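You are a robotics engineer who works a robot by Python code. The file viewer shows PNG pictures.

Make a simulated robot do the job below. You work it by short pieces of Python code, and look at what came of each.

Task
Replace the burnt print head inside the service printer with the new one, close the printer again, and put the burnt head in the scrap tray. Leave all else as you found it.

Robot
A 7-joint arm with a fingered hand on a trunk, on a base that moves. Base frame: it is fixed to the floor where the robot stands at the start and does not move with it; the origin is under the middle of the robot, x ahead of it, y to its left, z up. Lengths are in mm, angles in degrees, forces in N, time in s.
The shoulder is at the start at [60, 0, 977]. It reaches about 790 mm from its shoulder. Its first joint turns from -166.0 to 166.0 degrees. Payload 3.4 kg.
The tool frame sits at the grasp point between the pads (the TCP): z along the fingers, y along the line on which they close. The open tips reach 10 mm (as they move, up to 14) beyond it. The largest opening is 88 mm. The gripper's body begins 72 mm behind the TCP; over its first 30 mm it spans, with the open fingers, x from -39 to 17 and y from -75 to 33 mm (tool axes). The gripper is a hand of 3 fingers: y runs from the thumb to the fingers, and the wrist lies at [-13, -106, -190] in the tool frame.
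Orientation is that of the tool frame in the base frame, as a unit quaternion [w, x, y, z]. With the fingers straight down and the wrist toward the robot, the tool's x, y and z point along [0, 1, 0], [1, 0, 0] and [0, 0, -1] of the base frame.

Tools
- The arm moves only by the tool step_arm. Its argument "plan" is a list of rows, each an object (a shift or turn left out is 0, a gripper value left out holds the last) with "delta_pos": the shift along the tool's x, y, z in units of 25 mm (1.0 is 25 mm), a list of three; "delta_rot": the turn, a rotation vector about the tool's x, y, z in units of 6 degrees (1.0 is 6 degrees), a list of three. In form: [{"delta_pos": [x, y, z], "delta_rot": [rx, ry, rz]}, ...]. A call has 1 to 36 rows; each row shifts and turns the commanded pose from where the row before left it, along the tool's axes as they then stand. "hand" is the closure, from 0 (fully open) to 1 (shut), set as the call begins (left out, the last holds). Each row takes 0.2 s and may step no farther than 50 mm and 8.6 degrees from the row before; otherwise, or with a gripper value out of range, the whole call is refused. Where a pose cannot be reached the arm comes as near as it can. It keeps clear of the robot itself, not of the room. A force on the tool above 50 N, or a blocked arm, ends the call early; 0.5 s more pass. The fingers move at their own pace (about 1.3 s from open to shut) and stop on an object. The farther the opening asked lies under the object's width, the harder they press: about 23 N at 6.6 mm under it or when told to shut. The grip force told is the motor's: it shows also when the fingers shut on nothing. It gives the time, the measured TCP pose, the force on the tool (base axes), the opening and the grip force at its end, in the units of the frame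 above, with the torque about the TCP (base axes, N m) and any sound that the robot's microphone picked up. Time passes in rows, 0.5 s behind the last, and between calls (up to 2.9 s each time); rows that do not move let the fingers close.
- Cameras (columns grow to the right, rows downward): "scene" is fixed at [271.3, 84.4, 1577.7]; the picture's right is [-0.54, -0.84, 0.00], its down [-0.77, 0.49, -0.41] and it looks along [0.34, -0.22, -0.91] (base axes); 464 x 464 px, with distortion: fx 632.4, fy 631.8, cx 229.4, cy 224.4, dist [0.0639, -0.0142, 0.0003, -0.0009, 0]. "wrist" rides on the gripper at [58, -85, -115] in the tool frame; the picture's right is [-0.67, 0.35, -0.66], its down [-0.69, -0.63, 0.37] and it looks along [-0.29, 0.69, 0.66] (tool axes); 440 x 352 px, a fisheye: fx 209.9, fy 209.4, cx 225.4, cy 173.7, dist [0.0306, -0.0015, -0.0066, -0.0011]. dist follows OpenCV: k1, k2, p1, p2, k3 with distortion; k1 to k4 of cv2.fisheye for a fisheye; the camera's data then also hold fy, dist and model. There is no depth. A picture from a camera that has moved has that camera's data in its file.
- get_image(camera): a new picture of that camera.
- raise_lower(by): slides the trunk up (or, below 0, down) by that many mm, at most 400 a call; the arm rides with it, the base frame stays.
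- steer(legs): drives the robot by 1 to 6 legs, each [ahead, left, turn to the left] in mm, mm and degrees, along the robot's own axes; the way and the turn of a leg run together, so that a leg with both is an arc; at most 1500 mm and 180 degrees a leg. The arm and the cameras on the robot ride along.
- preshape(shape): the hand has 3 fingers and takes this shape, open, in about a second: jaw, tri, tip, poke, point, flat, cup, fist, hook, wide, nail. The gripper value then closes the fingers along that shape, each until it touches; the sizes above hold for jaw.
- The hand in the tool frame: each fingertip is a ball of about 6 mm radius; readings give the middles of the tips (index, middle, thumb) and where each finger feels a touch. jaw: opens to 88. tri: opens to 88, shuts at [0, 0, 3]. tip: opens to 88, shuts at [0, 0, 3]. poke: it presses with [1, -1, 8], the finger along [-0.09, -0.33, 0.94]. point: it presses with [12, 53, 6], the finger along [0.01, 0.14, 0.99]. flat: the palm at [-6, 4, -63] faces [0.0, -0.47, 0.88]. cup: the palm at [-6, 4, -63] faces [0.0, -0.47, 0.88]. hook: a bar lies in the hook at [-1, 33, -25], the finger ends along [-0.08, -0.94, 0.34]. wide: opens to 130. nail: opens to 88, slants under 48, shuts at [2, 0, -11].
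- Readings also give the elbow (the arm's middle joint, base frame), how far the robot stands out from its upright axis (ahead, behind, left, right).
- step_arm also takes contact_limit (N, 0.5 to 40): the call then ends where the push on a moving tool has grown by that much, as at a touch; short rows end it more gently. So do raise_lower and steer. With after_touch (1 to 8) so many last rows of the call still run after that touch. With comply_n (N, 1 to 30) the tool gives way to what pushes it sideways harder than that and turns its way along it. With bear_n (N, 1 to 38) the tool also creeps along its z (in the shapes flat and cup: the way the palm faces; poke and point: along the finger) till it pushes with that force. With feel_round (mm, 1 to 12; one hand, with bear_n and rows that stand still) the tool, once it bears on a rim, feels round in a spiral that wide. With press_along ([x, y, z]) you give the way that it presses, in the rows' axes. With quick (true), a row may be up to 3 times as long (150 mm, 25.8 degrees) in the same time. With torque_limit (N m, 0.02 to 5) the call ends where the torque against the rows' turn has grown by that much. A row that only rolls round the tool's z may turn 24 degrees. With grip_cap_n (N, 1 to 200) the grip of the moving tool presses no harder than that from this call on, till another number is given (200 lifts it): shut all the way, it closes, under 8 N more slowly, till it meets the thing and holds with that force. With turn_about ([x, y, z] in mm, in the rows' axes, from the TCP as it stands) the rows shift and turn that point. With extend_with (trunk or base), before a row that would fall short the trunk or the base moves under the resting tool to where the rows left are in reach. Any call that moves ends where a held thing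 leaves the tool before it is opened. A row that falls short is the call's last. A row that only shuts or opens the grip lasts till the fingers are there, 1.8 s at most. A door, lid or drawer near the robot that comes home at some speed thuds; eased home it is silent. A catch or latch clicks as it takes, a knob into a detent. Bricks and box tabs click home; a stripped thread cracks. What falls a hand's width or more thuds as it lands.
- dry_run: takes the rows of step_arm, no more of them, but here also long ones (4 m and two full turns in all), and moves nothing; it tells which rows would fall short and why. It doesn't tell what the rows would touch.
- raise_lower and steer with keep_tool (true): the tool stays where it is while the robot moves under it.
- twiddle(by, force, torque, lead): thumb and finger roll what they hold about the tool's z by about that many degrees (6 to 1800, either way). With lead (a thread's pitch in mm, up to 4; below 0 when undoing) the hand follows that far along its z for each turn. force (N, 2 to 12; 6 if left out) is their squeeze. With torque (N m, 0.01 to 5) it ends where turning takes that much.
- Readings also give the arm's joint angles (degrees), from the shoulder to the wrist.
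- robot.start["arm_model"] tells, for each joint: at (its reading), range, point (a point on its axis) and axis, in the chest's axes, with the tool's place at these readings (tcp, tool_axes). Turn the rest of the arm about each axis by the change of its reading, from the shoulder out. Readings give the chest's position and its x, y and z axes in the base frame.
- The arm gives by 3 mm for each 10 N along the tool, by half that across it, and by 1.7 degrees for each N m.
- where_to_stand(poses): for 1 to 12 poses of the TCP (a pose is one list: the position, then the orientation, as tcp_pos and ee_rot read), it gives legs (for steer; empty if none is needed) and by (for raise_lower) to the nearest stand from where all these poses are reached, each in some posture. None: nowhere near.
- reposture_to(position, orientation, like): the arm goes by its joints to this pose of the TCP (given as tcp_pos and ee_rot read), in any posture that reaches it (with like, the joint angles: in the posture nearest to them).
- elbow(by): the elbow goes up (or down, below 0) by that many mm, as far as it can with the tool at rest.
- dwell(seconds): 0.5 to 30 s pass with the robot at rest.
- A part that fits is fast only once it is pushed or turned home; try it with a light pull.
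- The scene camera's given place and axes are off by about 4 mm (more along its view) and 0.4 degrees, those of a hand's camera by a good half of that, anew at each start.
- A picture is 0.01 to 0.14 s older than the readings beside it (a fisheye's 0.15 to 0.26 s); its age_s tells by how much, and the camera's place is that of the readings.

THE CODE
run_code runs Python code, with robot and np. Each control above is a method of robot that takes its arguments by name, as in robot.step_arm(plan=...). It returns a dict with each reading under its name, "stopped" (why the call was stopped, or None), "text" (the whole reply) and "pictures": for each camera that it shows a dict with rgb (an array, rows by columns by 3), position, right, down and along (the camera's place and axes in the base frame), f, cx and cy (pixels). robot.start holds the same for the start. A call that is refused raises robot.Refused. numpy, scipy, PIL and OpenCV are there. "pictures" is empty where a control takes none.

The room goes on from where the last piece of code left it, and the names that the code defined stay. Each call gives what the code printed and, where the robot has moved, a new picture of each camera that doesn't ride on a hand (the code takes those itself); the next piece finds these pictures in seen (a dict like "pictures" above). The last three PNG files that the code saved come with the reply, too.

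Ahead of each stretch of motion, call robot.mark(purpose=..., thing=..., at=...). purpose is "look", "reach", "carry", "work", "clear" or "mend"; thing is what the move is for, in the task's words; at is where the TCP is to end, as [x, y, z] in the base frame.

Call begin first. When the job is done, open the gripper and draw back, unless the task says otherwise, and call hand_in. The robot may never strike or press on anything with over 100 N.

Request:
begin()

```text
The code runs in /workdir/runs/start0.
t: 0.0
tcp_pos: [358.4, -145.3, 1015.1]
ee_rot: [0.0, 0.707, 0.707, 0.0]
wrist_force: [0.1, -0.6, -0.3]
wrist_torque: [-0.02, 0.01, -0.01]
gripper_width: 87.5
finger_force: 0.1
shape: jaw
fingertips: [[5.7, 48.5, 2.0], [-9.0, 50.5, 3.4], [0.3, -49.6, 1.2]]
joint angles: [17.8, -22.2, -17.0, 122.3, 18.6, 49.4, -43.8]
elbow: [-7.8, 10.3, 1232.9]
trunk travel left (down, up): [-450.0, 140.0]
robot x, y, heading: [-3.6, 0.9, -0.0]
stands out: [422.0, 245.0, 237.0, 237.0]
chest position: [-0.2, 0.5, 975.7]
chest axes: [[1.0, 0.0, 0.0008], [0.0, 1.0, -0.0004], [-0.0008, 0.0004, 1.0]]
at 0 s; pictures: scene
```

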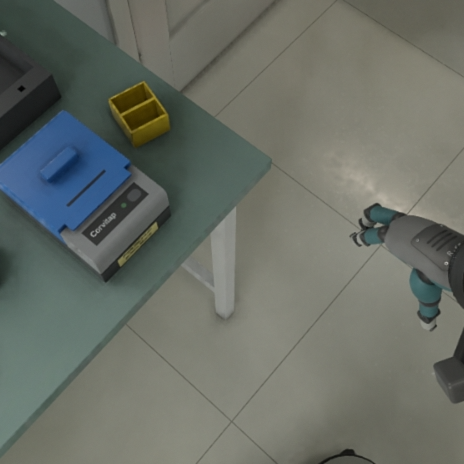

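```python
import cv2, json
from PIL import Image
for k,v in robot.start.items():
    if k not in('pictures',): print(k, v)
print(robot.start['pictures'].keys())
for k,v in robot.start['pictures']['scene'].items():
    if k!='rgb': print(k,v)
r=robot.get_image(camera='wrist')
print(r.keys())
w=r['pictures']['wrist']
print({k:v for k,v in w.items() if k!='rgb'})
Image.fromarray(w['rgb']).resize((880,704),Image.LANCZOS).save('w.png')
Image.fromarray(robot.start['pictures']['scene']['rgb']).resize((1392,1392),Image.LANCZOS).save('s.png')
```

```text
stopped None
text t: 0.0
tcp_pos: [358.4, -145.3, 1015.1]
ee_rot: [0.0, 0.707, 0.707, 0.0]
wrist_force: [0.1, -0.6, -0.3]
wrist_torque: [-0.02, 0.01, -0.01]
gripper_width: 87.5
finger_force: 0.1
shape: jaw
fingertips: [[5.7, 48.5, 2.0], [-9.0, 50.5, 3.4], [0.3, -49.6, 1.2]]
joint angles: [17.8, -22.2, -17.0, 122.3, 18.6, 49.4, -43.8]
elbow: [-7.8, 10.3, 1232.9]
trunk travel left (down, up): [-450.0, 140.0]
robot x, y, heading: [-3.6, 0.9, -0.0]
stands out: [422.0, 245.0, 237.0, 237.0]
chest position: [-0.2, 0.5, 975.7]
chest axes: [[1.0, 0.0, 0.0008], [0.0, 1.0, -0.0004], [-0.0008, 0.0004, 1.0]]
t 0.0
tcp_pos [358.4, -145.3, 1015.1]
ee_rot [0.0, 0.707, 0.707, 0.0]
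wrist_force [0.1, -0.6, -0.3]
wrist_torque [-0.02, 0.01, -0.01]
gripper_width 87.5
finger_force 0.1
shape jaw
fingertips [[5.7, 48.5, 2.0], [-9.0, 50.5, 3.4], [0.3, -49.6, 1.2]]
joint angles [17.8, -22.2, -17.0, 122.3, 18.6, 49.4, -43.8]
elbow [-7.8, 10.3, 1232.9]
trunk travel left (down, up) [-450.0, 140.0]
robot x, y, heading [-3.6, 0.9, -0.0]
stands out [422.0, 245.0, 237.0, 237.0]
chest position [-0.2, 0.5, 975.7]
chest axes [[1.0, 0.0, 0.0008], [0.0, 1.0, -0.0004], [-0.0008, 0.0004, 1.0]]
arm_model {'at': [17.8, -22.19, -17.02, 122.29, 18.61, 49.44, -43.8], 'range': [[-164.0, 164.0], [-84.0, 118.0], [-147.0, 147.0], [2.0, 147.0], [-164.0, 164.0], [-115.0, 115.0], [-172.0, 172.0]], 'point': [[60.6, -0.3, -153.2], [60.7, -0.4, 0.3], [32.7, 8.6, 72.7], [-6.9, 10.8, 253.8], [78.9, -48.2, 268.3], [254.0, -159.3, 228.2], [296.1, -159.3, 172.2]], 'axis': [[-0.0008, 0.0004, -1.0], [0.3056, 0.9522, 0.0001], [-0.3589, 0.1151, 0.9262], [0.5503, 0.8276, 0.1104], [0.829, -0.5259, -0.1901], [0.5532, 0.7217, 0.416], [0.601, 0.0, -0.7992]], 'slides': [False, False, False, False, False, False, False], 'tcp': [359.7, -146.6, 38.3], 'tool_axes': [[0.0001, 1.0, 0.0001], [1.0, -0.0001, -0.001], [-0.001, 0.0001, -1.0]]}
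dict_keys(['scene', 'wrist'])
position [ 271.3   84.4 1577.7]
right [-0.5358 -0.8443  0.    ]
down [-0.7713  0.4894 -0.4069]
along [ 0.3436 -0.218  -0.9135]
f 632.4
cx 229.4
cy 224.4
fy 631.8
dist [ 0.0639 -0.0142  0.0003 -0.0009  0.    ]
model radial
age_s 0.047
dict_keys(['stopped', 'text', 'taken', 'pictures'])
{'position': array([ 270.9,  -87.1, 1130.7]), 'right': array([ 0.3478, -0.6694,  0.6565]), 'down': array([-0.6302, -0.6854, -0.365 ]), 'along': array([ 0.6943, -0.2868, -0.6602]), 'f': 209.9, 'cx': 225.4, 'cy': 173.7, 'fy': 209.4, 'dist': array([ 0.0306, -0.0015, -0.0066, -0.0011]), 'model': 'fisheye', 'age_s': 0.168}
at 0 s; pictures: w.png, s.png
```

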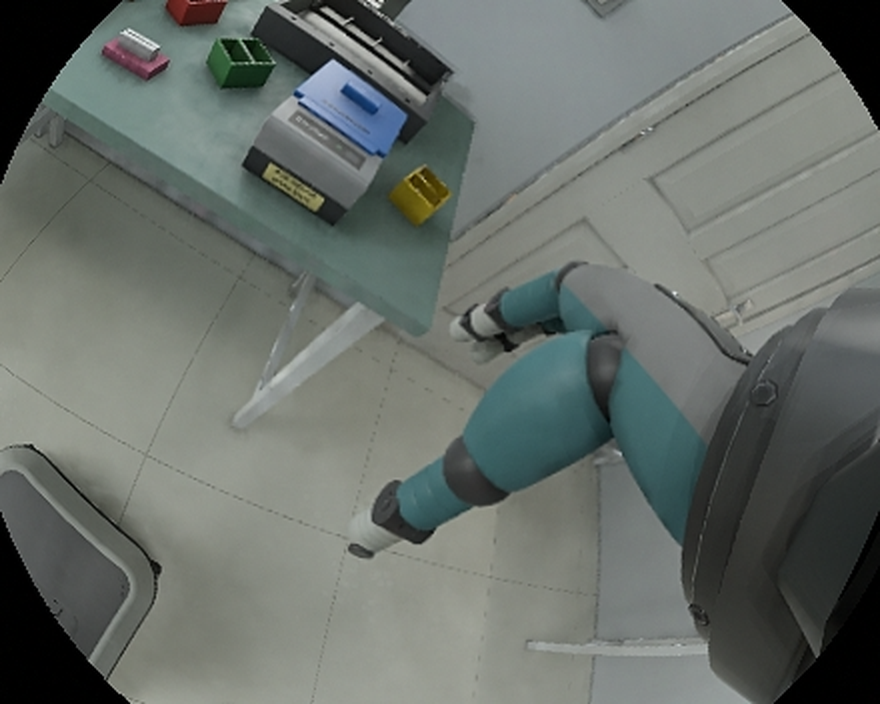

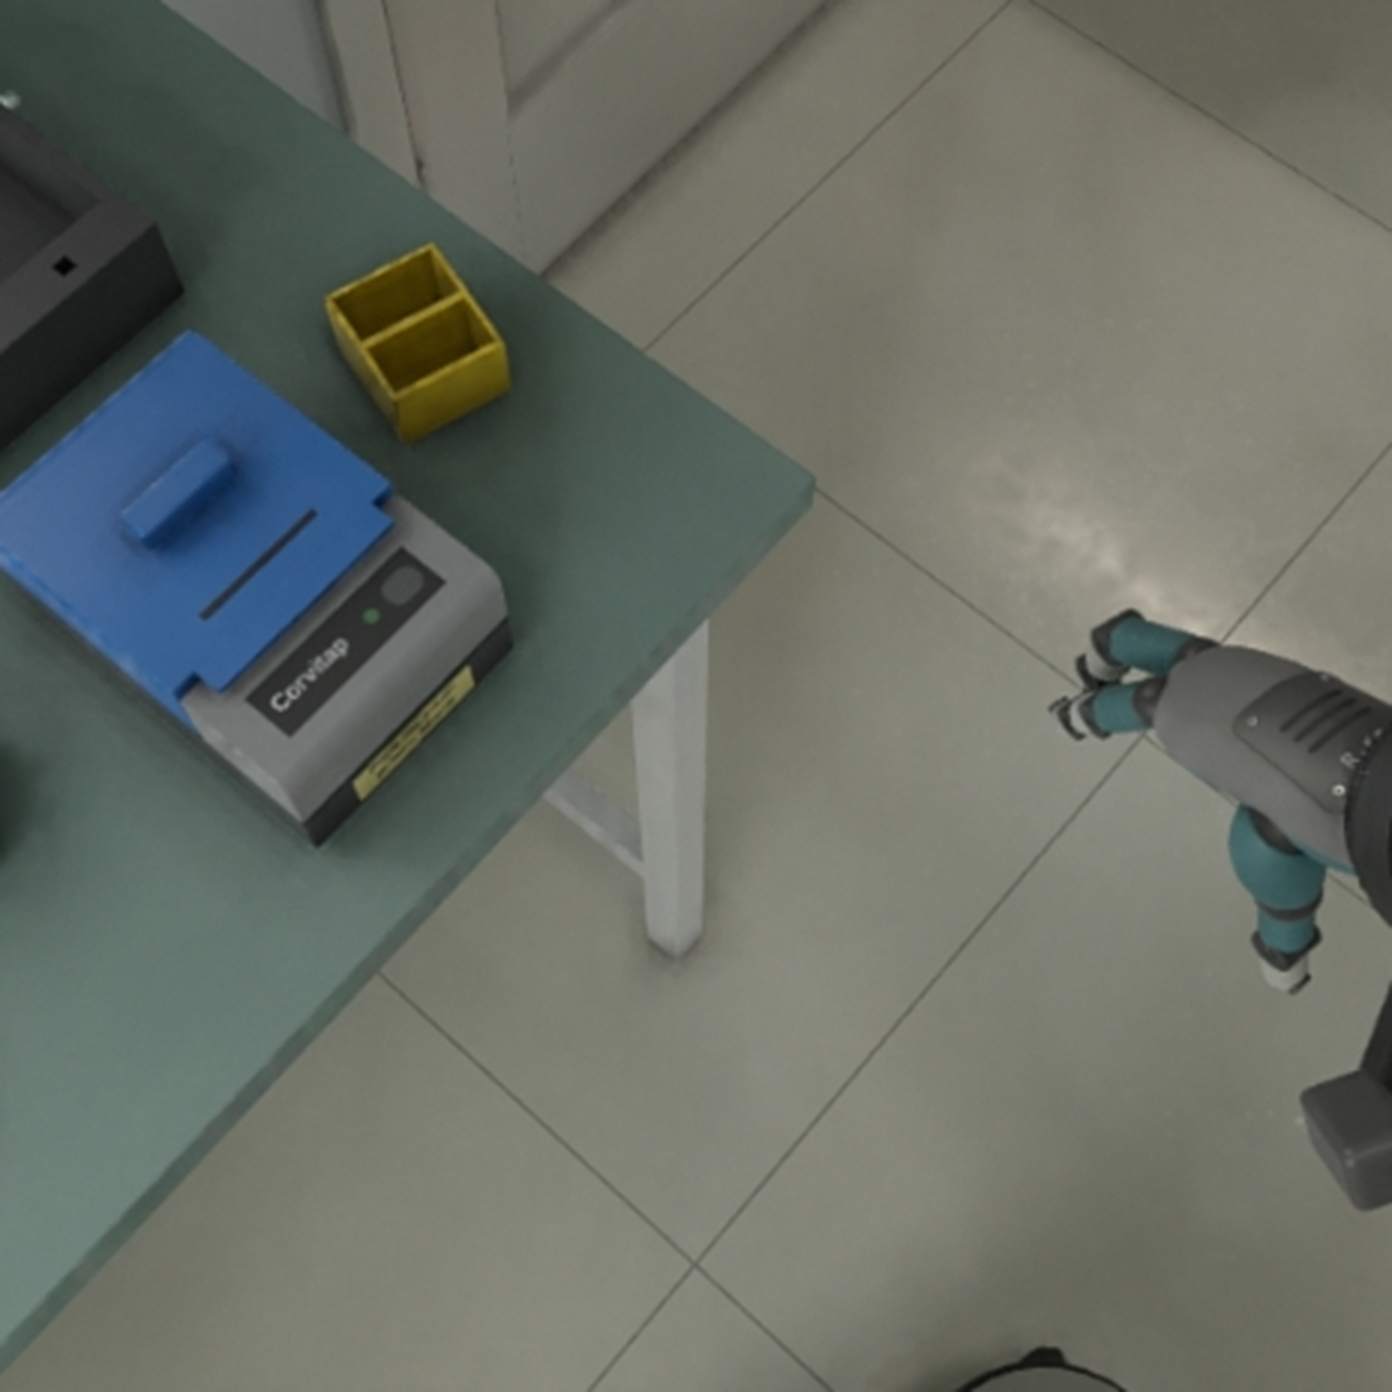

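```python
from scipy.spatial.transform import Rotation as Rot
def KD(c):
    return np.array([[c['f'],0,c['cx']],[0,c.get('fy',c['f']),c['cy']],[0,0,1.]]), np.array(c['dist'],float)
def Rc(c):
    R=np.array([c['right'],c['down'],c['along']],float).T
    u,s,vt=np.linalg.svd(R); return u@vt
def ray(c,uv):
    K,D=KD(c); p=np.array(uv,float).reshape(-1,1,2)
    if c['model']=='fisheye':
        x=(p[:,0,0]-K[0,2])/K[0,0]; y=(p[:,0,1]-K[1,2])/K[1,1]
        td=np.hypot(x,y); t=td.copy()
        for _ in range(20):
            t=td/(1+D[0]*t**2+D[1]*t**4+D[2]*t**6+D[3]*t**8)
        s=np.sin(t)/np.maximum(td,1e-9)
        d=np.stack([x*s,y*s,np.cos(t)],1)
    else:
        q=cv2.undistortPoints(p,K,D).reshape(-1,2); d=np.c_[q,np.ones(len(q))]
        d/=np.linalg.norm(d,axis=1)[:,None]
    d=d@Rc(c).T
    return d[0] if np.ndim(uv)==1 else d
def proj(c,P):
    K,D=KD(c); P1=np.atleast_2d(np.array(P,float)); Q=(P1-c['position'])@Rc(c)
    if c['model']=='fisheye':
        r=np.hypot(Q[:,0],Q[:,1]); t=np.arctan2(r,Q[:,2])
        td=t*(1+D[0]*t**2+D[1]*t**4+D[2]*t**6+D[3]*t**8)
        s=td/np.maximum(r,1e-9)
        o=np.c_[K[0,0]*Q[:,0]*s+K[0,2],K[1,1]*Q[:,1]*s+K[1,2]]
        o[t>1.5]=-1000
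    else:
        x=Q[:,0]/Q[:,2]; y=Q[:,1]/Q[:,2]; r2=x*x+y*y
        f=1+D[0]*r2+D[1]*r2**2+D[4]*r2**3
        xd=x*f+2*D[2]*x*y+D[3]*(r2+2*x*x); yd=y*f+D[2]*(r2+2*y*y)+2*D[3]*x*y
        o=np.c_[K[0,0]*xd+K[0,2],K[1,1]*yd+K[1,2]]
    return o[0] if np.ndim(P)==1 else o
def onz(c,uv,z):
    d=ray(c,uv); p=np.array(c['position'],float)
    if d.ndim==1: return p+d*(z-p[2])/d[2]
    return p+d*((z-p[2])/d[:,2])[:,None]
def tri(obs):
    A=np.zeros((3,3));b=np.zeros(3)
    for c,uv in obs:
        d=ray(c,uv); M=np.eye(3)-np.outer(d,d); A+=M; b+=M@c['position']
    P=np.linalg.solve(A,b)
    return P.round(1),[np.round(proj(c,P)-uv,1).tolist() for c,uv in obs]
def crop(c,box,k,name,grid=True,gamma=1.0):
    x0,y0,x1,y1=box
    im=c['rgb'][y0:y1,x0:x1]
    im=cv2.resize(im,None,fx=k,fy=k,interpolation=cv2.INTER_CUBIC)
    if gamma!=1: im=(255*(im/255.)**gamma).astype(np.uint8)
    im=np.ascontiguousarray(im)
    if grid:
        st=10 if k>=5 else 20
        for x in range((x0//st+1)*st,x1,st):
            X=int((x-x0+.5)*k); cv2.line(im,(X,0),(X,8),(255,255,0),1); cv2.putText(im,str(x),(X-12,20),0,0.38,(255,255,0),1)
        for y in range((y0//st+1)*st,y1,st):
            Y=int((y-y0+.5)*k); cv2.line(im,(0,Y),(8,Y),(255,255,0),1); cv2.putText(im,str(y),(10,Y+4),0,0.38,(255,255,0),1)
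    Image.fromarray(im).save(name)
def virt(c,target,fov,name,size=900,up=(0,0,1),gamma=1.0):
    a=np.array(target,float)-c['position']; a/=np.linalg.norm(a)
    r=np.cross(a,up); r/=np.linalg.norm(r); d=np.cross(a,r)
    f=size/2/np.tan(np.radians(fov/2))
    u,v=np.meshgrid(np.arange(size)-size/2,np.arange(size)-size/2)
    P=c['position']+ (a*f+u[...,None]*r+v[...,None]*d).reshape(-1,3)
    m=proj(c,P).reshape(size,size,2).astype(np.float32)
    im=cv2.remap(c['rgb'],m[...,0],m[...,1],cv2.INTER_CUBIC)
    if gamma!=1: im=(255*(im/255.)**gamma).astype(np.uint8)
    Image.fromarray(im).save(name)
    return dict(rgb=im,position=np.array(c['position']),right=r,down=d,along=a,f=f,fy=f,cx=size/2,cy=size/2,dist=np.zeros(5),model='radial')
S0=robot.start['pictures']['scene']; W0=w
for n,a,b in [('tablecorner',(271,160),(214.5,165.5)),('lid back right',(63,111),(203.5,56)),('printer front left bottom',(106,281),(122,82)),('printer fr bottom',(170.5,215),(167,112.5))]:
    print(n,tri([(S0,a),(W0,b)]))
crop(W0,(10,0,250,130),5,'a.png')
crop(S0,(0,90,200,300),6,'b.png')
```

```text
tablecorner (array([ 617.2, -201.6,  796.3]), [[-1.9, 1.7], [1.4, 0.7]])
lid back right (array([781.7,  17.2, 884.4]), [[-1.2, 1.8], [1.0, 0.3]])
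printer front left bottom (array([575.1,  76.8, 814.5]), [[-0.2, 0.6], [0.4, 0.0]])
printer fr bottom (array([611.7, -37.3, 811.7]), [[-0.9, 1.6], [1.1, 0.2]])
at 0 s; pictures: a.png, b.png
```

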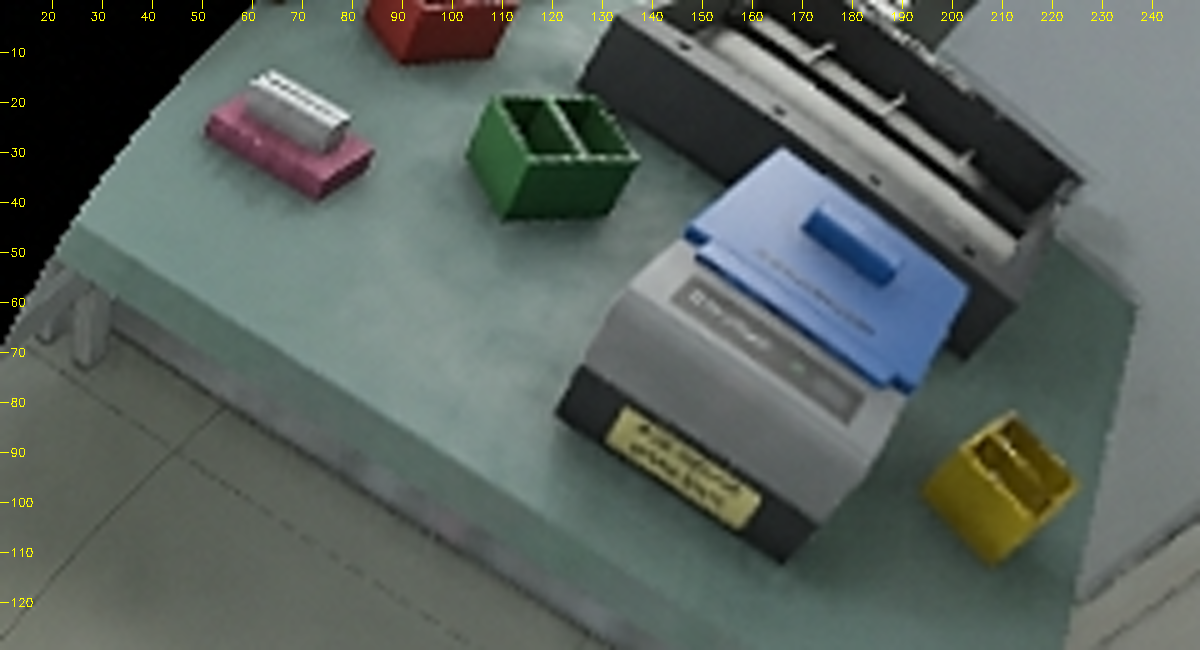

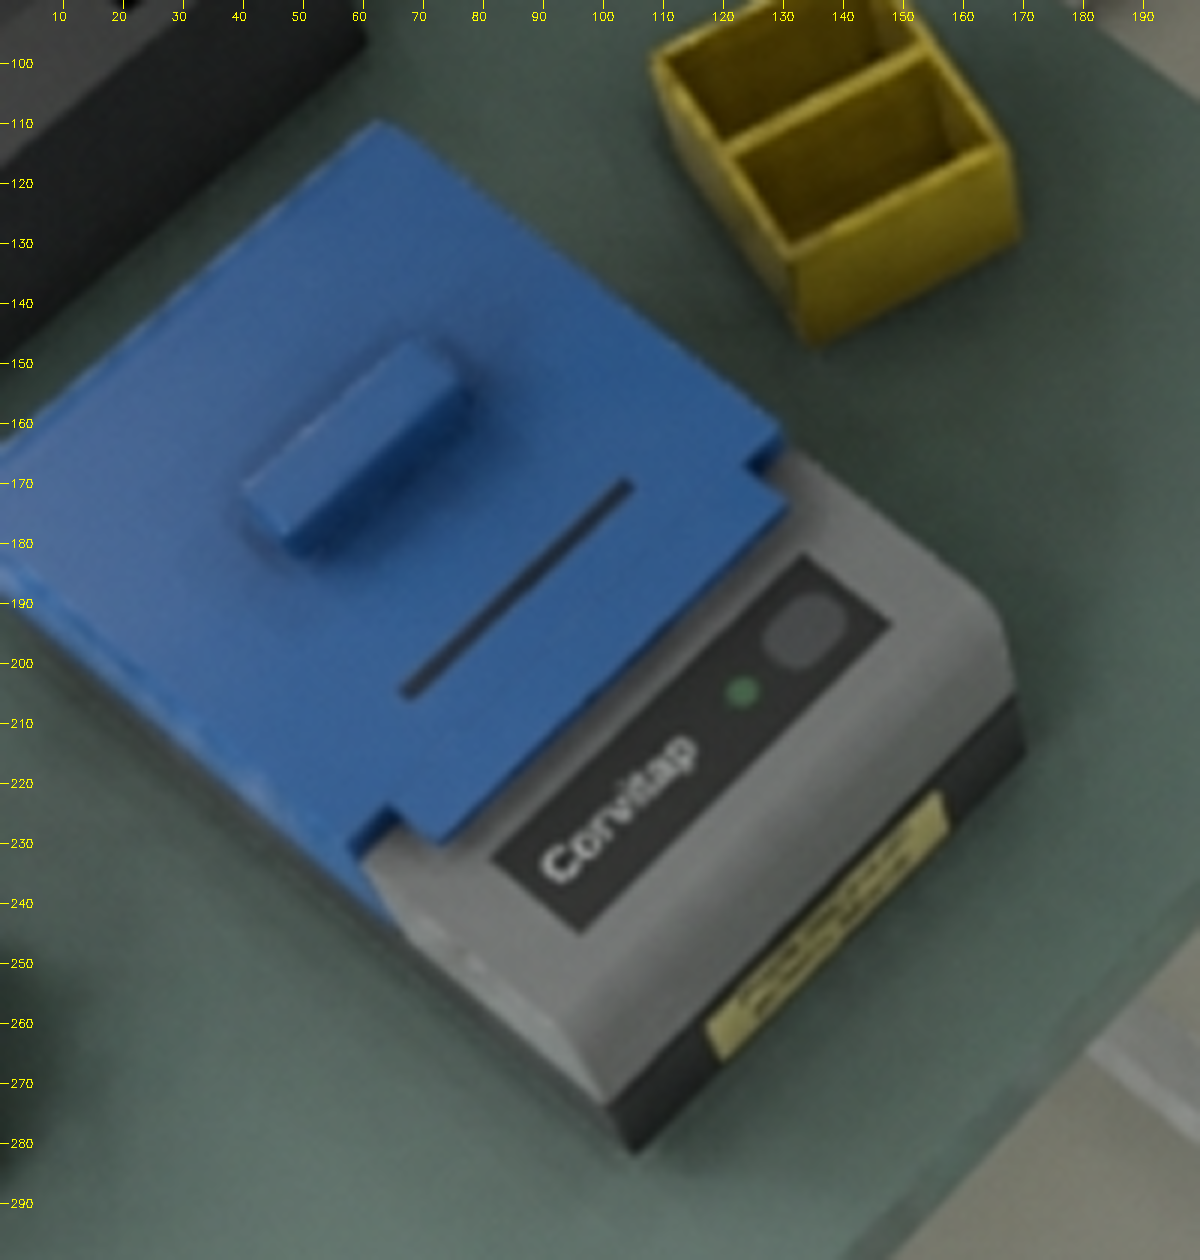

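```python
ZT=812
for n,uv in [('corner',(271,160)),('edge',(130,317)),('edge2',(0,448)),('side',(55,0)),('yellow bl',(135,147)),('yellow br',(169.5,129)),('dark fr',(61,97))]:
    print(n,onz(S0,uv,ZT).round())
for n,uv in [('corner',(214.5,165.5)),('left corner',(25,45)),('back right',(237,61)),('pink1',(51,27)),('pink2',(73.5,39)),('pink3',(84.5,32)),('green1',(103,31)),('green2',(110,44)),('green3',(131,43)),('red1',(90,12)),('red2',(108,11)),('dark fl',(125,16)),('dark fr',(203,71))]:
    print(n,onz(W0,uv,ZT).round())
print(onz(S0,[(350,452),(320,463)],200).round())
def ortho(c,z,xr,yr,k,name,gamma=1.0,save=True):
    # picture: up = +x, left = +y
    xs=np.arange(xr[1],xr[0],-1/k); ys=np.arange(yr[1],yr[0],-1/k)
    Y,X=np.meshgrid(ys,xs); P=np.stack([X,Y,np.full_like(X,z)],-1).reshape(-1,3)
    m=proj(c,P).reshape(X.shape+(2,)).astype(np.float32)
    im=cv2.remap(c['rgb'],m[...,0],m[...,1],cv2.INTER_CUBIC)
    if gamma!=1: im=(255*(im/255.)**gamma).astype(np.uint8)
    st=50 if k<3 else 10
    for x in range(int(np.ceil(xr[0]/st))*st,int(xr[1]),st):
        v=int((xr[1]-x)*k); cv2.line(im,(0,v),(8,v),(255,255,0),1); cv2.putText(im,str(x),(10,v+4),0,0.38,(255,255,0),1)
    for y in range(int(np.ceil(yr[0]/st))*st,int(yr[1]),st):
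        u=int((yr[1]-y)*k); cv2.line(im,(u,0),(u,8),(255,255,0),1); cv2.putText(im,str(y),(u-12,20),0,0.38,(255,255,0),1)
    if save: Image.fromarray(im).save(name)
    return im
ortho(W0,ZT,(250,1150),(-300,800),1,'a.png')
_=virt(W0,(590,20,825),22,'b.png',700)
_=virt(W0,(600,330,825),50,'c.png',900)
```

```text
corner [ 611. -200.  812.]
edge [519.  73. 812.]
edge2 [464. 269. 812.]
side [1026.  -74.  812.]
yellow bl [730. -50. 812.]
yellow br [ 730. -106.  812.]
dark fr [860.  -1. 812.]
corner [ 599. -193.  812.]
left corner [454. 284. 812.]
back right [1128.  -26.  812.]
pink1 [536. 313. 812.]
pink2 [561. 244. 812.]
pink3 [601. 257. 812.]
green1 [650. 242. 812.]
green2 [634. 191. 812.]
green3 [694. 174. 812.]
red1 [668. 334. 812.]
red2 [727. 324. 812.]
dark fl [766. 287. 812.]
dark fr [852.   4. 812.]
[[ 229. -180.  200.]
 [ 244. -116.  200.]]
at 0 s; pictures: a.png, b.png, c.png
```

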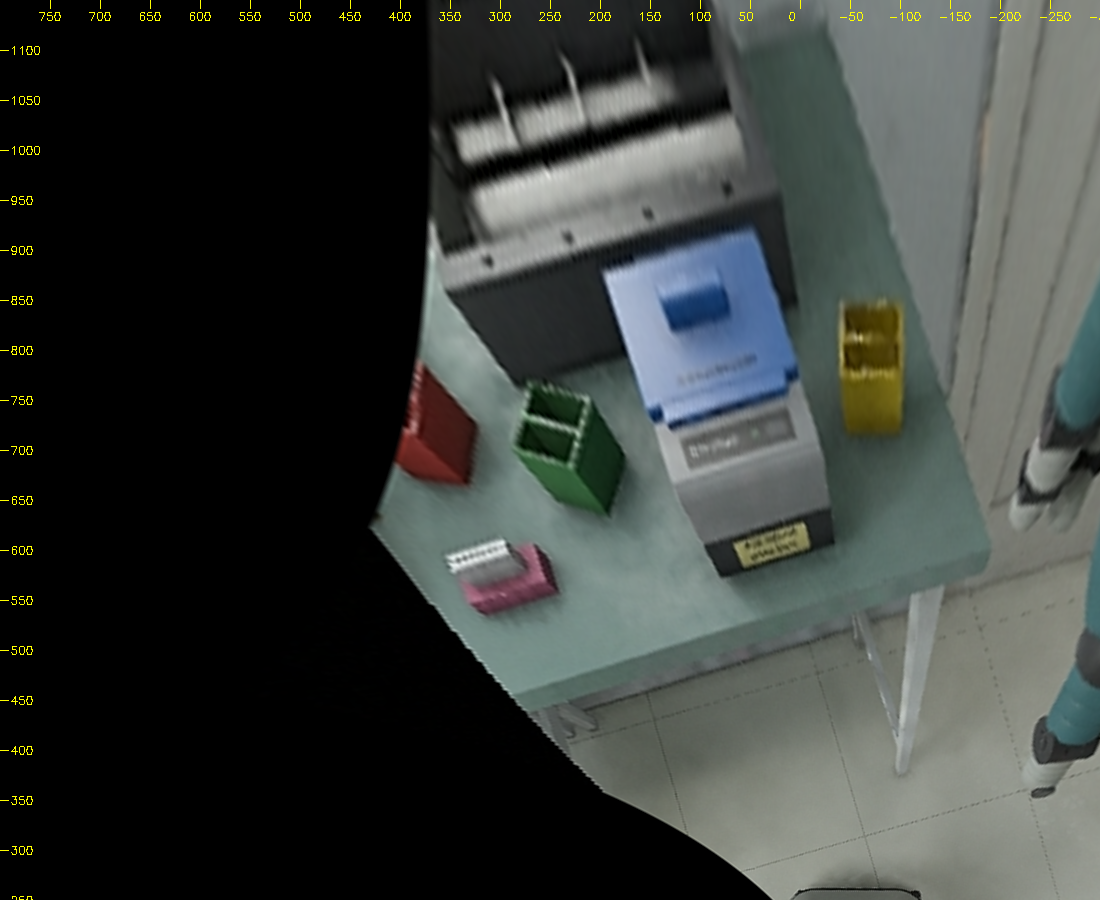

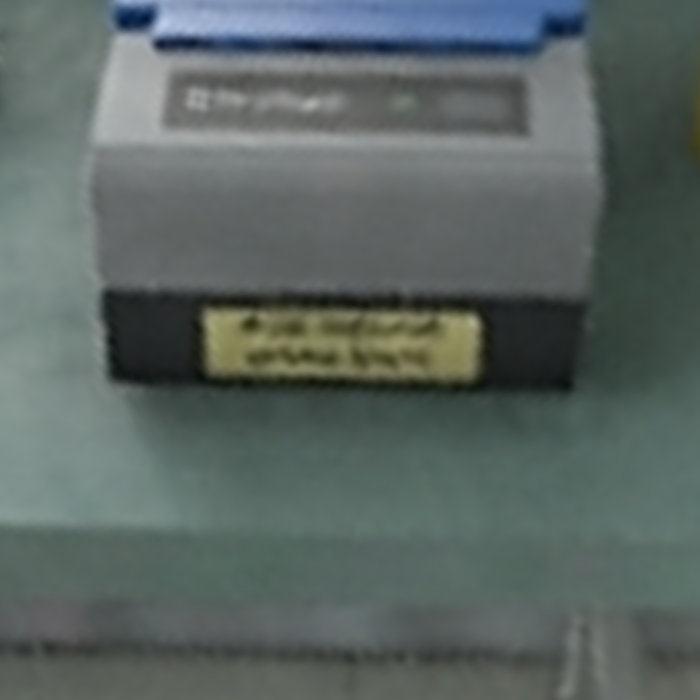

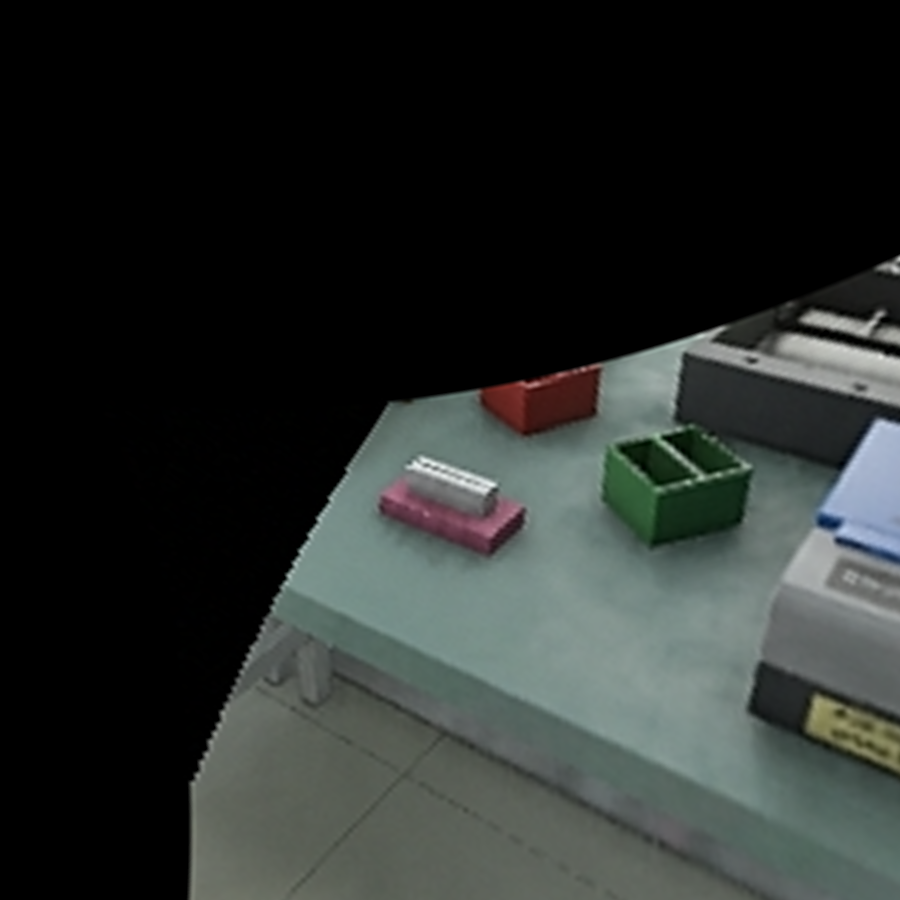

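```python
robot.mark(purpose='reach',thing='service printer',at=[482,40,1015])
r=robot.steer(legs=[[106,55,17.4]])
print(r['text'])
W1=robot.get_image(camera='wrist')['pictures']['wrist']
S1=robot.get_image(camera='scene')['pictures']['scene']
print({k:v for k,v in S1.items() if k!='rgb'})
Image.fromarray(W1['rgb']).resize((1320,1056),Image.LANCZOS).save('w.png')
Image.fromarray(S1['rgb']).resize((1392,1392),Image.LANCZOS).save('s.png')
```

```text
t: 1.6
tcp_pos: [480.0, 38.2, 1015.6]
ee_rot: [0.002, 0.593, 0.805, 0.001]
wrist_force: [-0.2, 0.0, -1.4]
wrist_torque: [0.0, 0.0, -0.01]
gripper_width: 87.6
finger_force: 0.1
shape: jaw
fingertips: [[5.7, 48.5, 2.0], [-9.0, 50.5, 3.4], [0.3, -49.6, 1.2]]
joint angles: [17.8, -22.2, -17.0, 122.3, 18.6, 49.4, -43.8]
elbow: [84.3, 79.4, 1224.8]
trunk travel left (down, up): [-450.0, 140.0]
robot x, y, heading: [93.9, 69.1, 17.2]
stands out: [422.0, 273.0, 269.0, 264.0]
chest position: [93.0, 71.6, 975.8]
chest axes: [[0.9545, 0.2981, 0.0006], [-0.2981, 0.9545, -0.0004], [-0.0007, 0.0002, 1.0]]
{'position': array([ 271.3,   84.4, 1577.7]), 'right': array([-0.5358, -0.8443,  0.    ]), 'down': array([-0.7713,  0.4894, -0.4069]), 'along': array([ 0.3436, -0.218 , -0.9135]), 'f': 632.4, 'cx': 229.4, 'cy': 224.4, 'fy': 631.8, 'dist': array([ 0.0639, -0.0142,  0.0003, -0.0009,  0.    ]), 'model': 'radial', 'age_s': 0.042}
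at 2 s; pictures: scene, w.png, s.png
```

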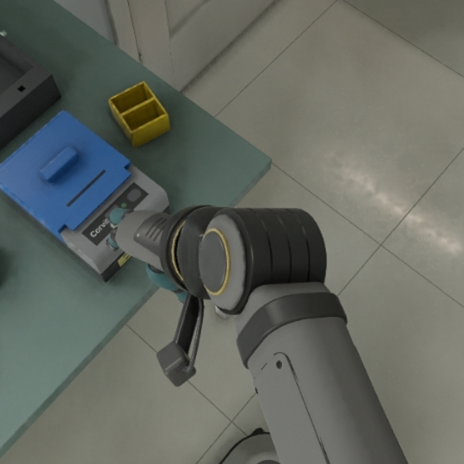

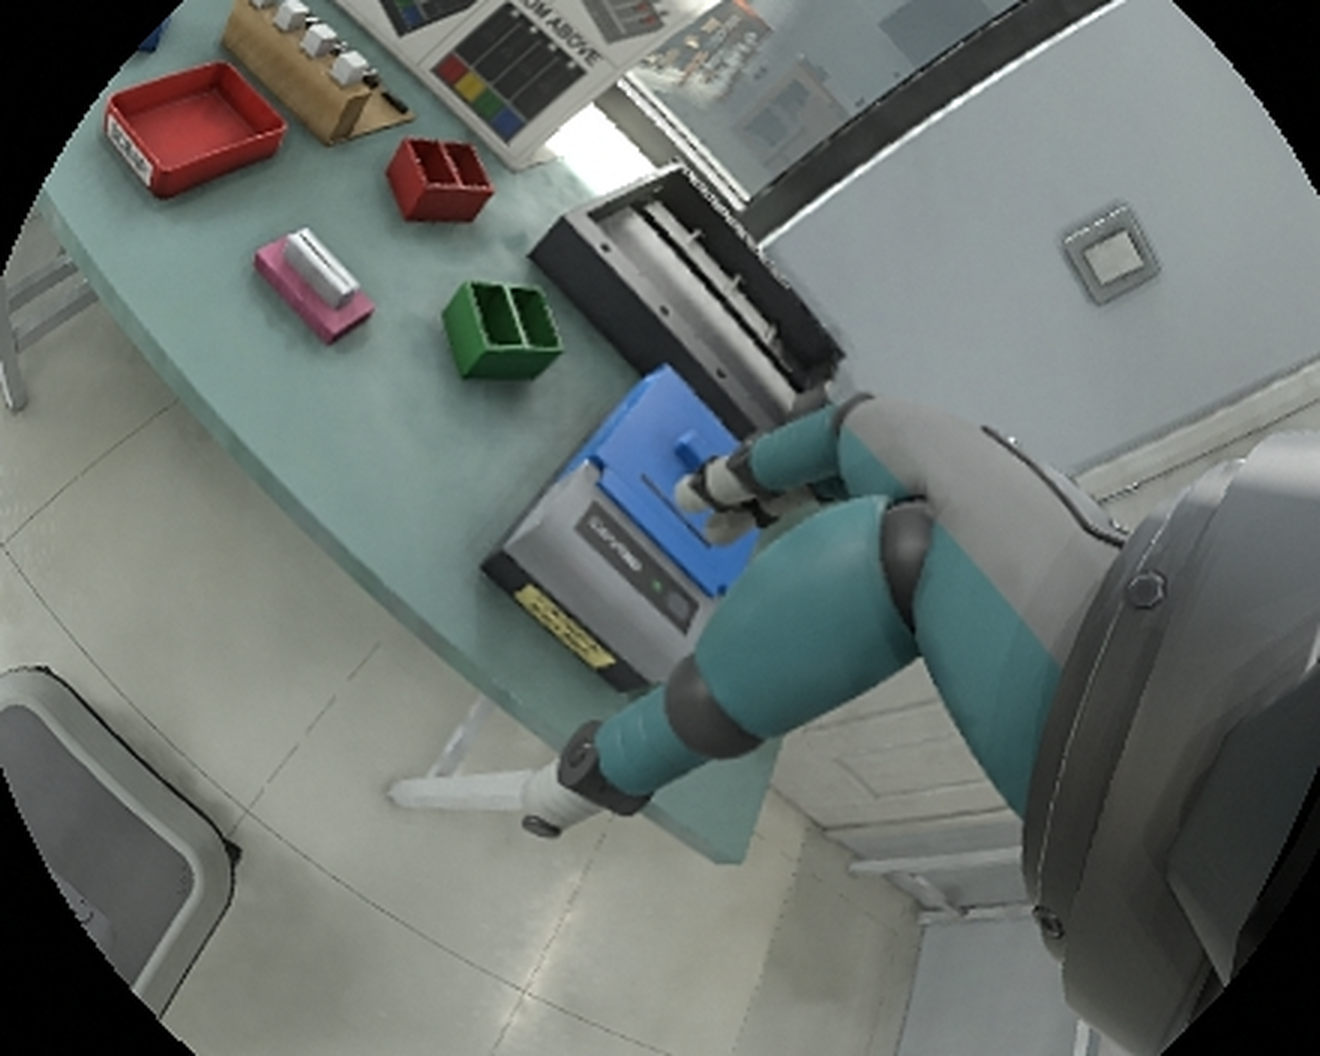

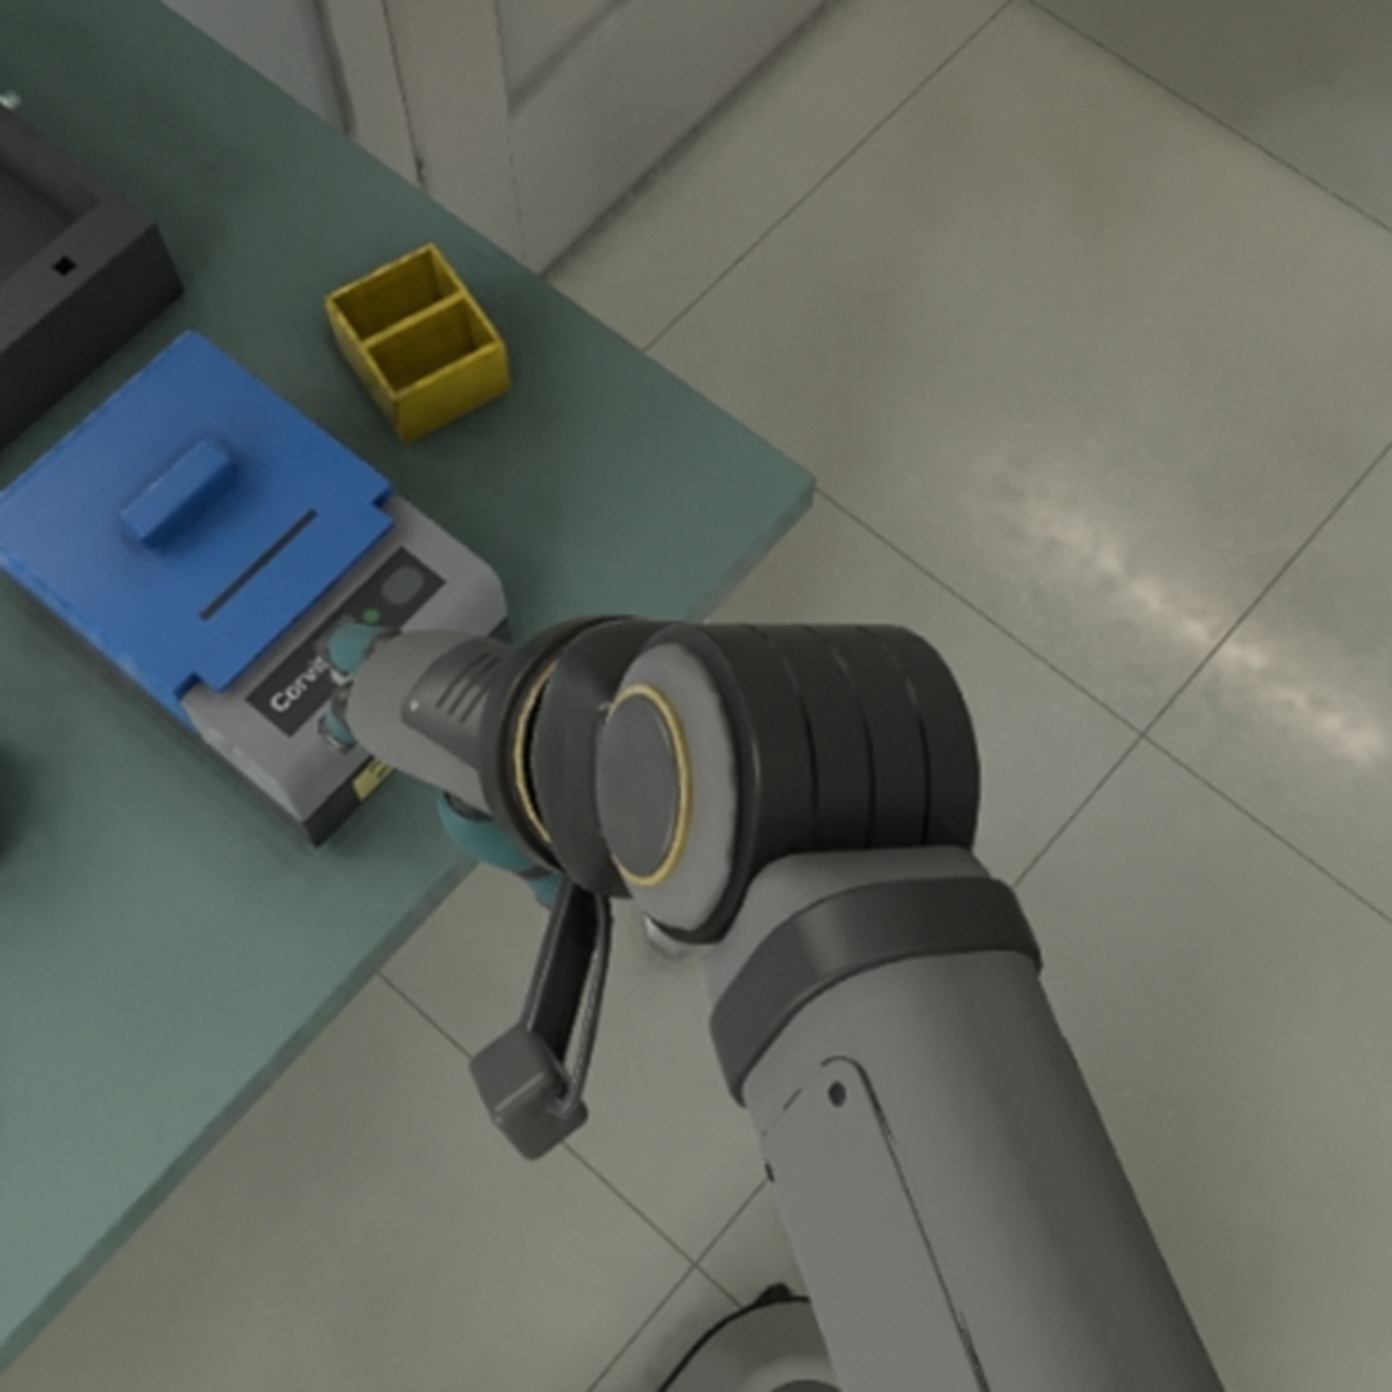

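```python
TH=np.radians(17.4)
RT=np.array([[np.cos(TH),-np.sin(TH),0],[np.sin(TH),np.cos(TH),0],[0,0,1]]) # table->base
def TF(c):
    d=dict(c)
    for k in('position','right','down','along'): d[k]=RT.T@np.array(c[k],float)
    return d
s0,w0,s1,w1=map(TF,(S0,W0,S1,W1))
ortho(w1,ZT,(480,1000),(-400,500),1.5,'a.png')
_=virt(w1,(620,110,830),26,'b.png',800)
crop(W1,(140,100,280,240),8,'c.png')
```

```text
at 2 s; pictures: a.png, b.png, c.png
```

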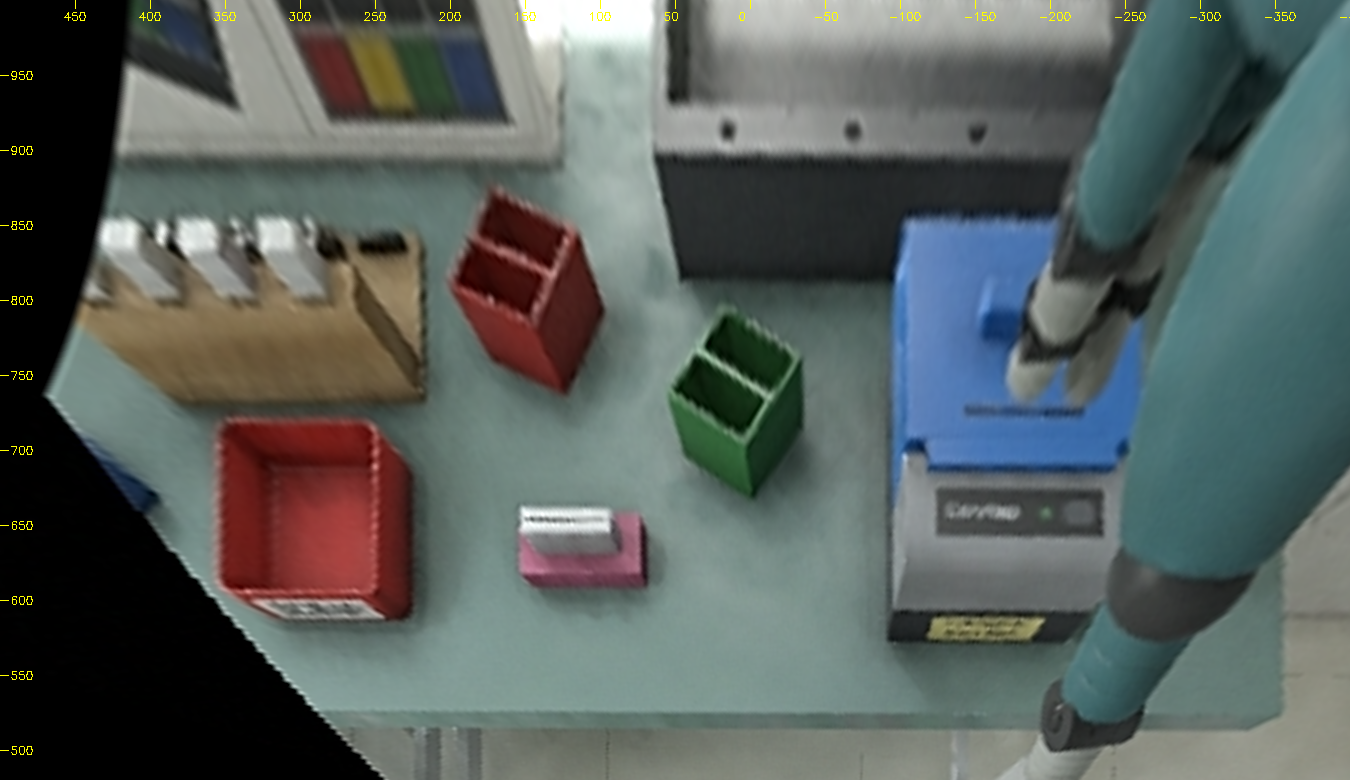

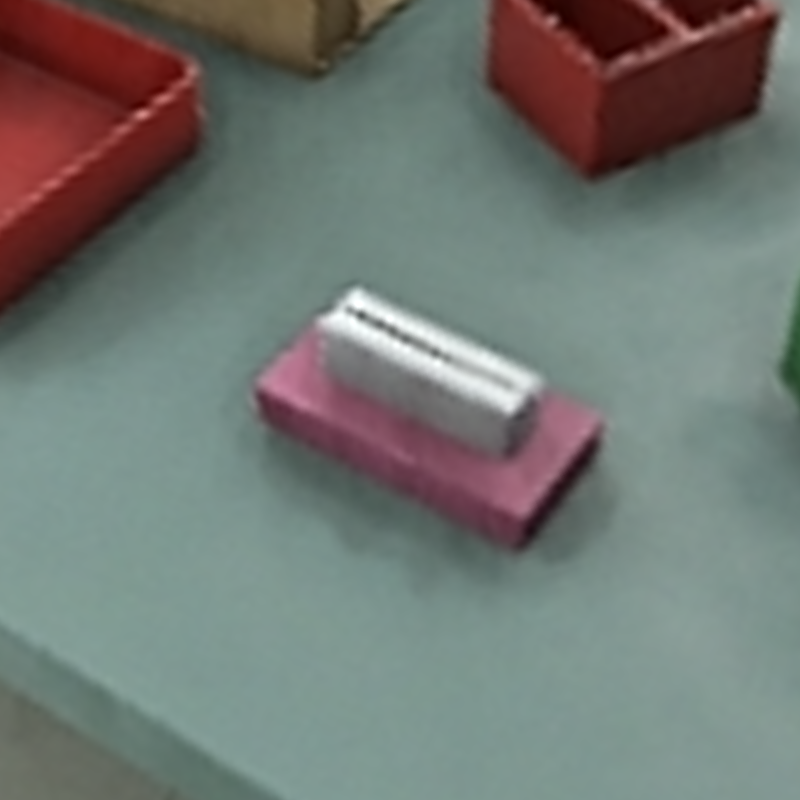

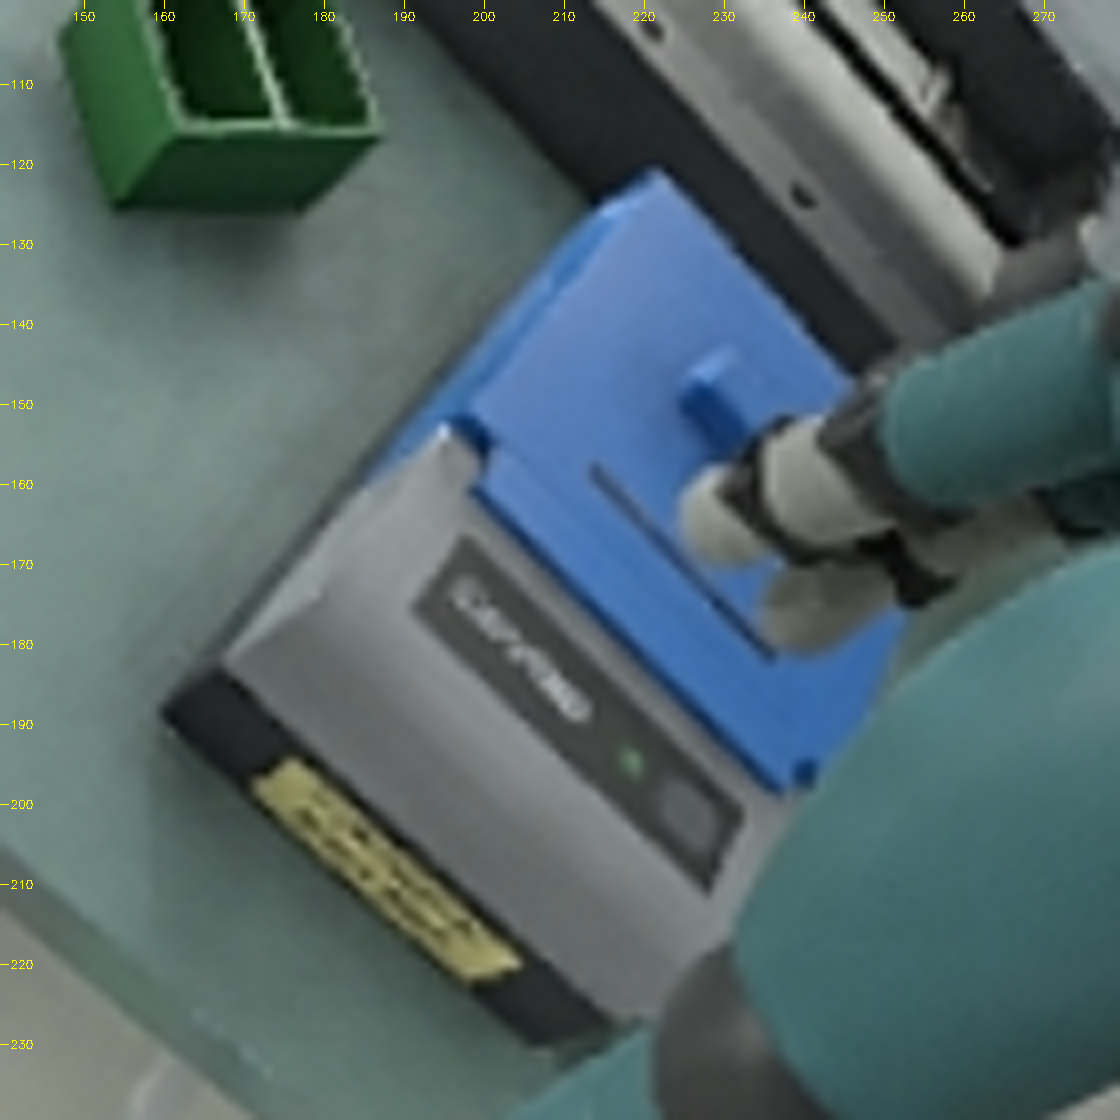

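```python
pts={'led':((123.3,204.7),(169,73),(218.4,194.6)),
'slotL':((67,205.5),(160.5,50.5),(213.7,158)),
'slotR':((104.5,170),(184.5,66),(236.3,181.5)),
'pTL':((81.3,232.3),(149,55.5),(197.6,166.3)),
'pBL':((96,245),(143.7,60),(191,175)),
'pTR':((133.3,181.7),(183,79.5),(232.3,201.5)),
'pBR':((148.3,193.5),(179,84.7),(228.3,211.2)),
'botL':((105.5,281.5),(121,82),(159.7,189.3)),
'hFL':((47.5,179),(170.7,43),(224.8,146.5)),
'hBL':((40,171),(174,40),(230.5,142.5)),
'tongueL':((72.5,229.5),(149,50),(198.5,160)),
}
for n,(a,b,c) in pts.items():
    print(n,tri([(s0,a),(w0,b),(w1,c)]),tri([(s0,a),(w1,c)])[0],tri([(w0,b),(w1,c)])[0])
print('lid BL',tri([(w0,(166,29)),(w1,(221.7,120.5))]))
a=ortho(s0,895,(560,820),(-260,-50),4,'a.png',save=False); b=ortho(w1,895,(560,820),(-260,-50),4,'a.png',save=False)
Image.fromarray(np.hstack([a,b])).save('a.png')
crop(W1,(70,60,140,125),12,'b.png')
crop(W0,(40,0,100,50),12,'c.png')
```

```text
led (array([ 602.8, -170.6,  876.6]), [[-3.0, 2.4], [0.3, 0.5], [1.6, 1.4]]) [ 607.8 -173.9  868.4] [ 605.9 -168.9  873.9]
slotL (array([ 652. , -125.5,  880.6]), [[-2.4, 2.1], [0.7, -0.1], [0.7, 1.4]]) [ 651.7 -125.9  881.8] [ 657.4 -124.   876.5]
slotR (array([ 652.3, -188.8,  881.7]), [[-3.2, 2.2], [-0.0, 0.5], [1.8, 1.4]]) [ 656.5 -191.4  875.5] [ 657.3 -187.6  878.1]
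pTL (array([ 616.1, -113. ,  875.4]), [[-2.4, 1.7], [-0.2, -0.0], [1.5, 1.7]]) [ 615.7 -112.8  876. ] [ 622.7 -111.5  870. ]
pBL (array([ 590.5, -112.2,  877.2]), [[-2.7, 1.7], [-0.0, -0.1], [1.4, 2.1]]) [ 588.8 -111.5  880.1] [ 597.7 -110.6  870.9]
pTR (array([ 617.4, -203. ,  873.1]), [[-2.7, 2.0], [0.0, 0.6], [1.7, 1.0]]) [ 623.1 -207.3  863.5] [ 619.6 -201.5  871.3]
pBR (array([ 590.9, -201.7,  875.8]), [[-3.3, 2.2], [0.6, 0.5], [1.3, 1.5]]) [ 595.9 -206.   867.4] [ 593.9 -200.1  873.4]
botL (array([573.3, -95.8, 811. ]), [[-1.7, 1.9], [0.1, 0.0], [1.4, 1.1]]) [574.1 -96.  809.4] [576.2 -94.1 807.3]
hFL (array([ 691.6, -131.5,  887.8]), [[-3.6, 3.8], [0.5, 0.4], [2.1, 1.5]]) [ 695.5 -133.4  883.3] [ 697.2 -128.8  883.7]
hBL (array([ 703. , -133. ,  894.3]), [[-3.1, 3.1], [0.8, 0.2], [1.2, 1.4]]) [ 704.6 -134.3  893.1] [ 708.6 -130.8  890.6]
tongueL (array([ 622.5, -106.7,  882.3]), [[-2.5, 2.8], [0.1, 0.2], [2.0, 1.4]]) [ 624.8 -107.5  878.9] [ 626.7 -104.5  878.6]
lid BL (array([758.5, -92.3, 877.3]), [[-0.3, 0.1], [0.4, -0.1]])
at 2 s; pictures: a.png, b.png, c.png
```

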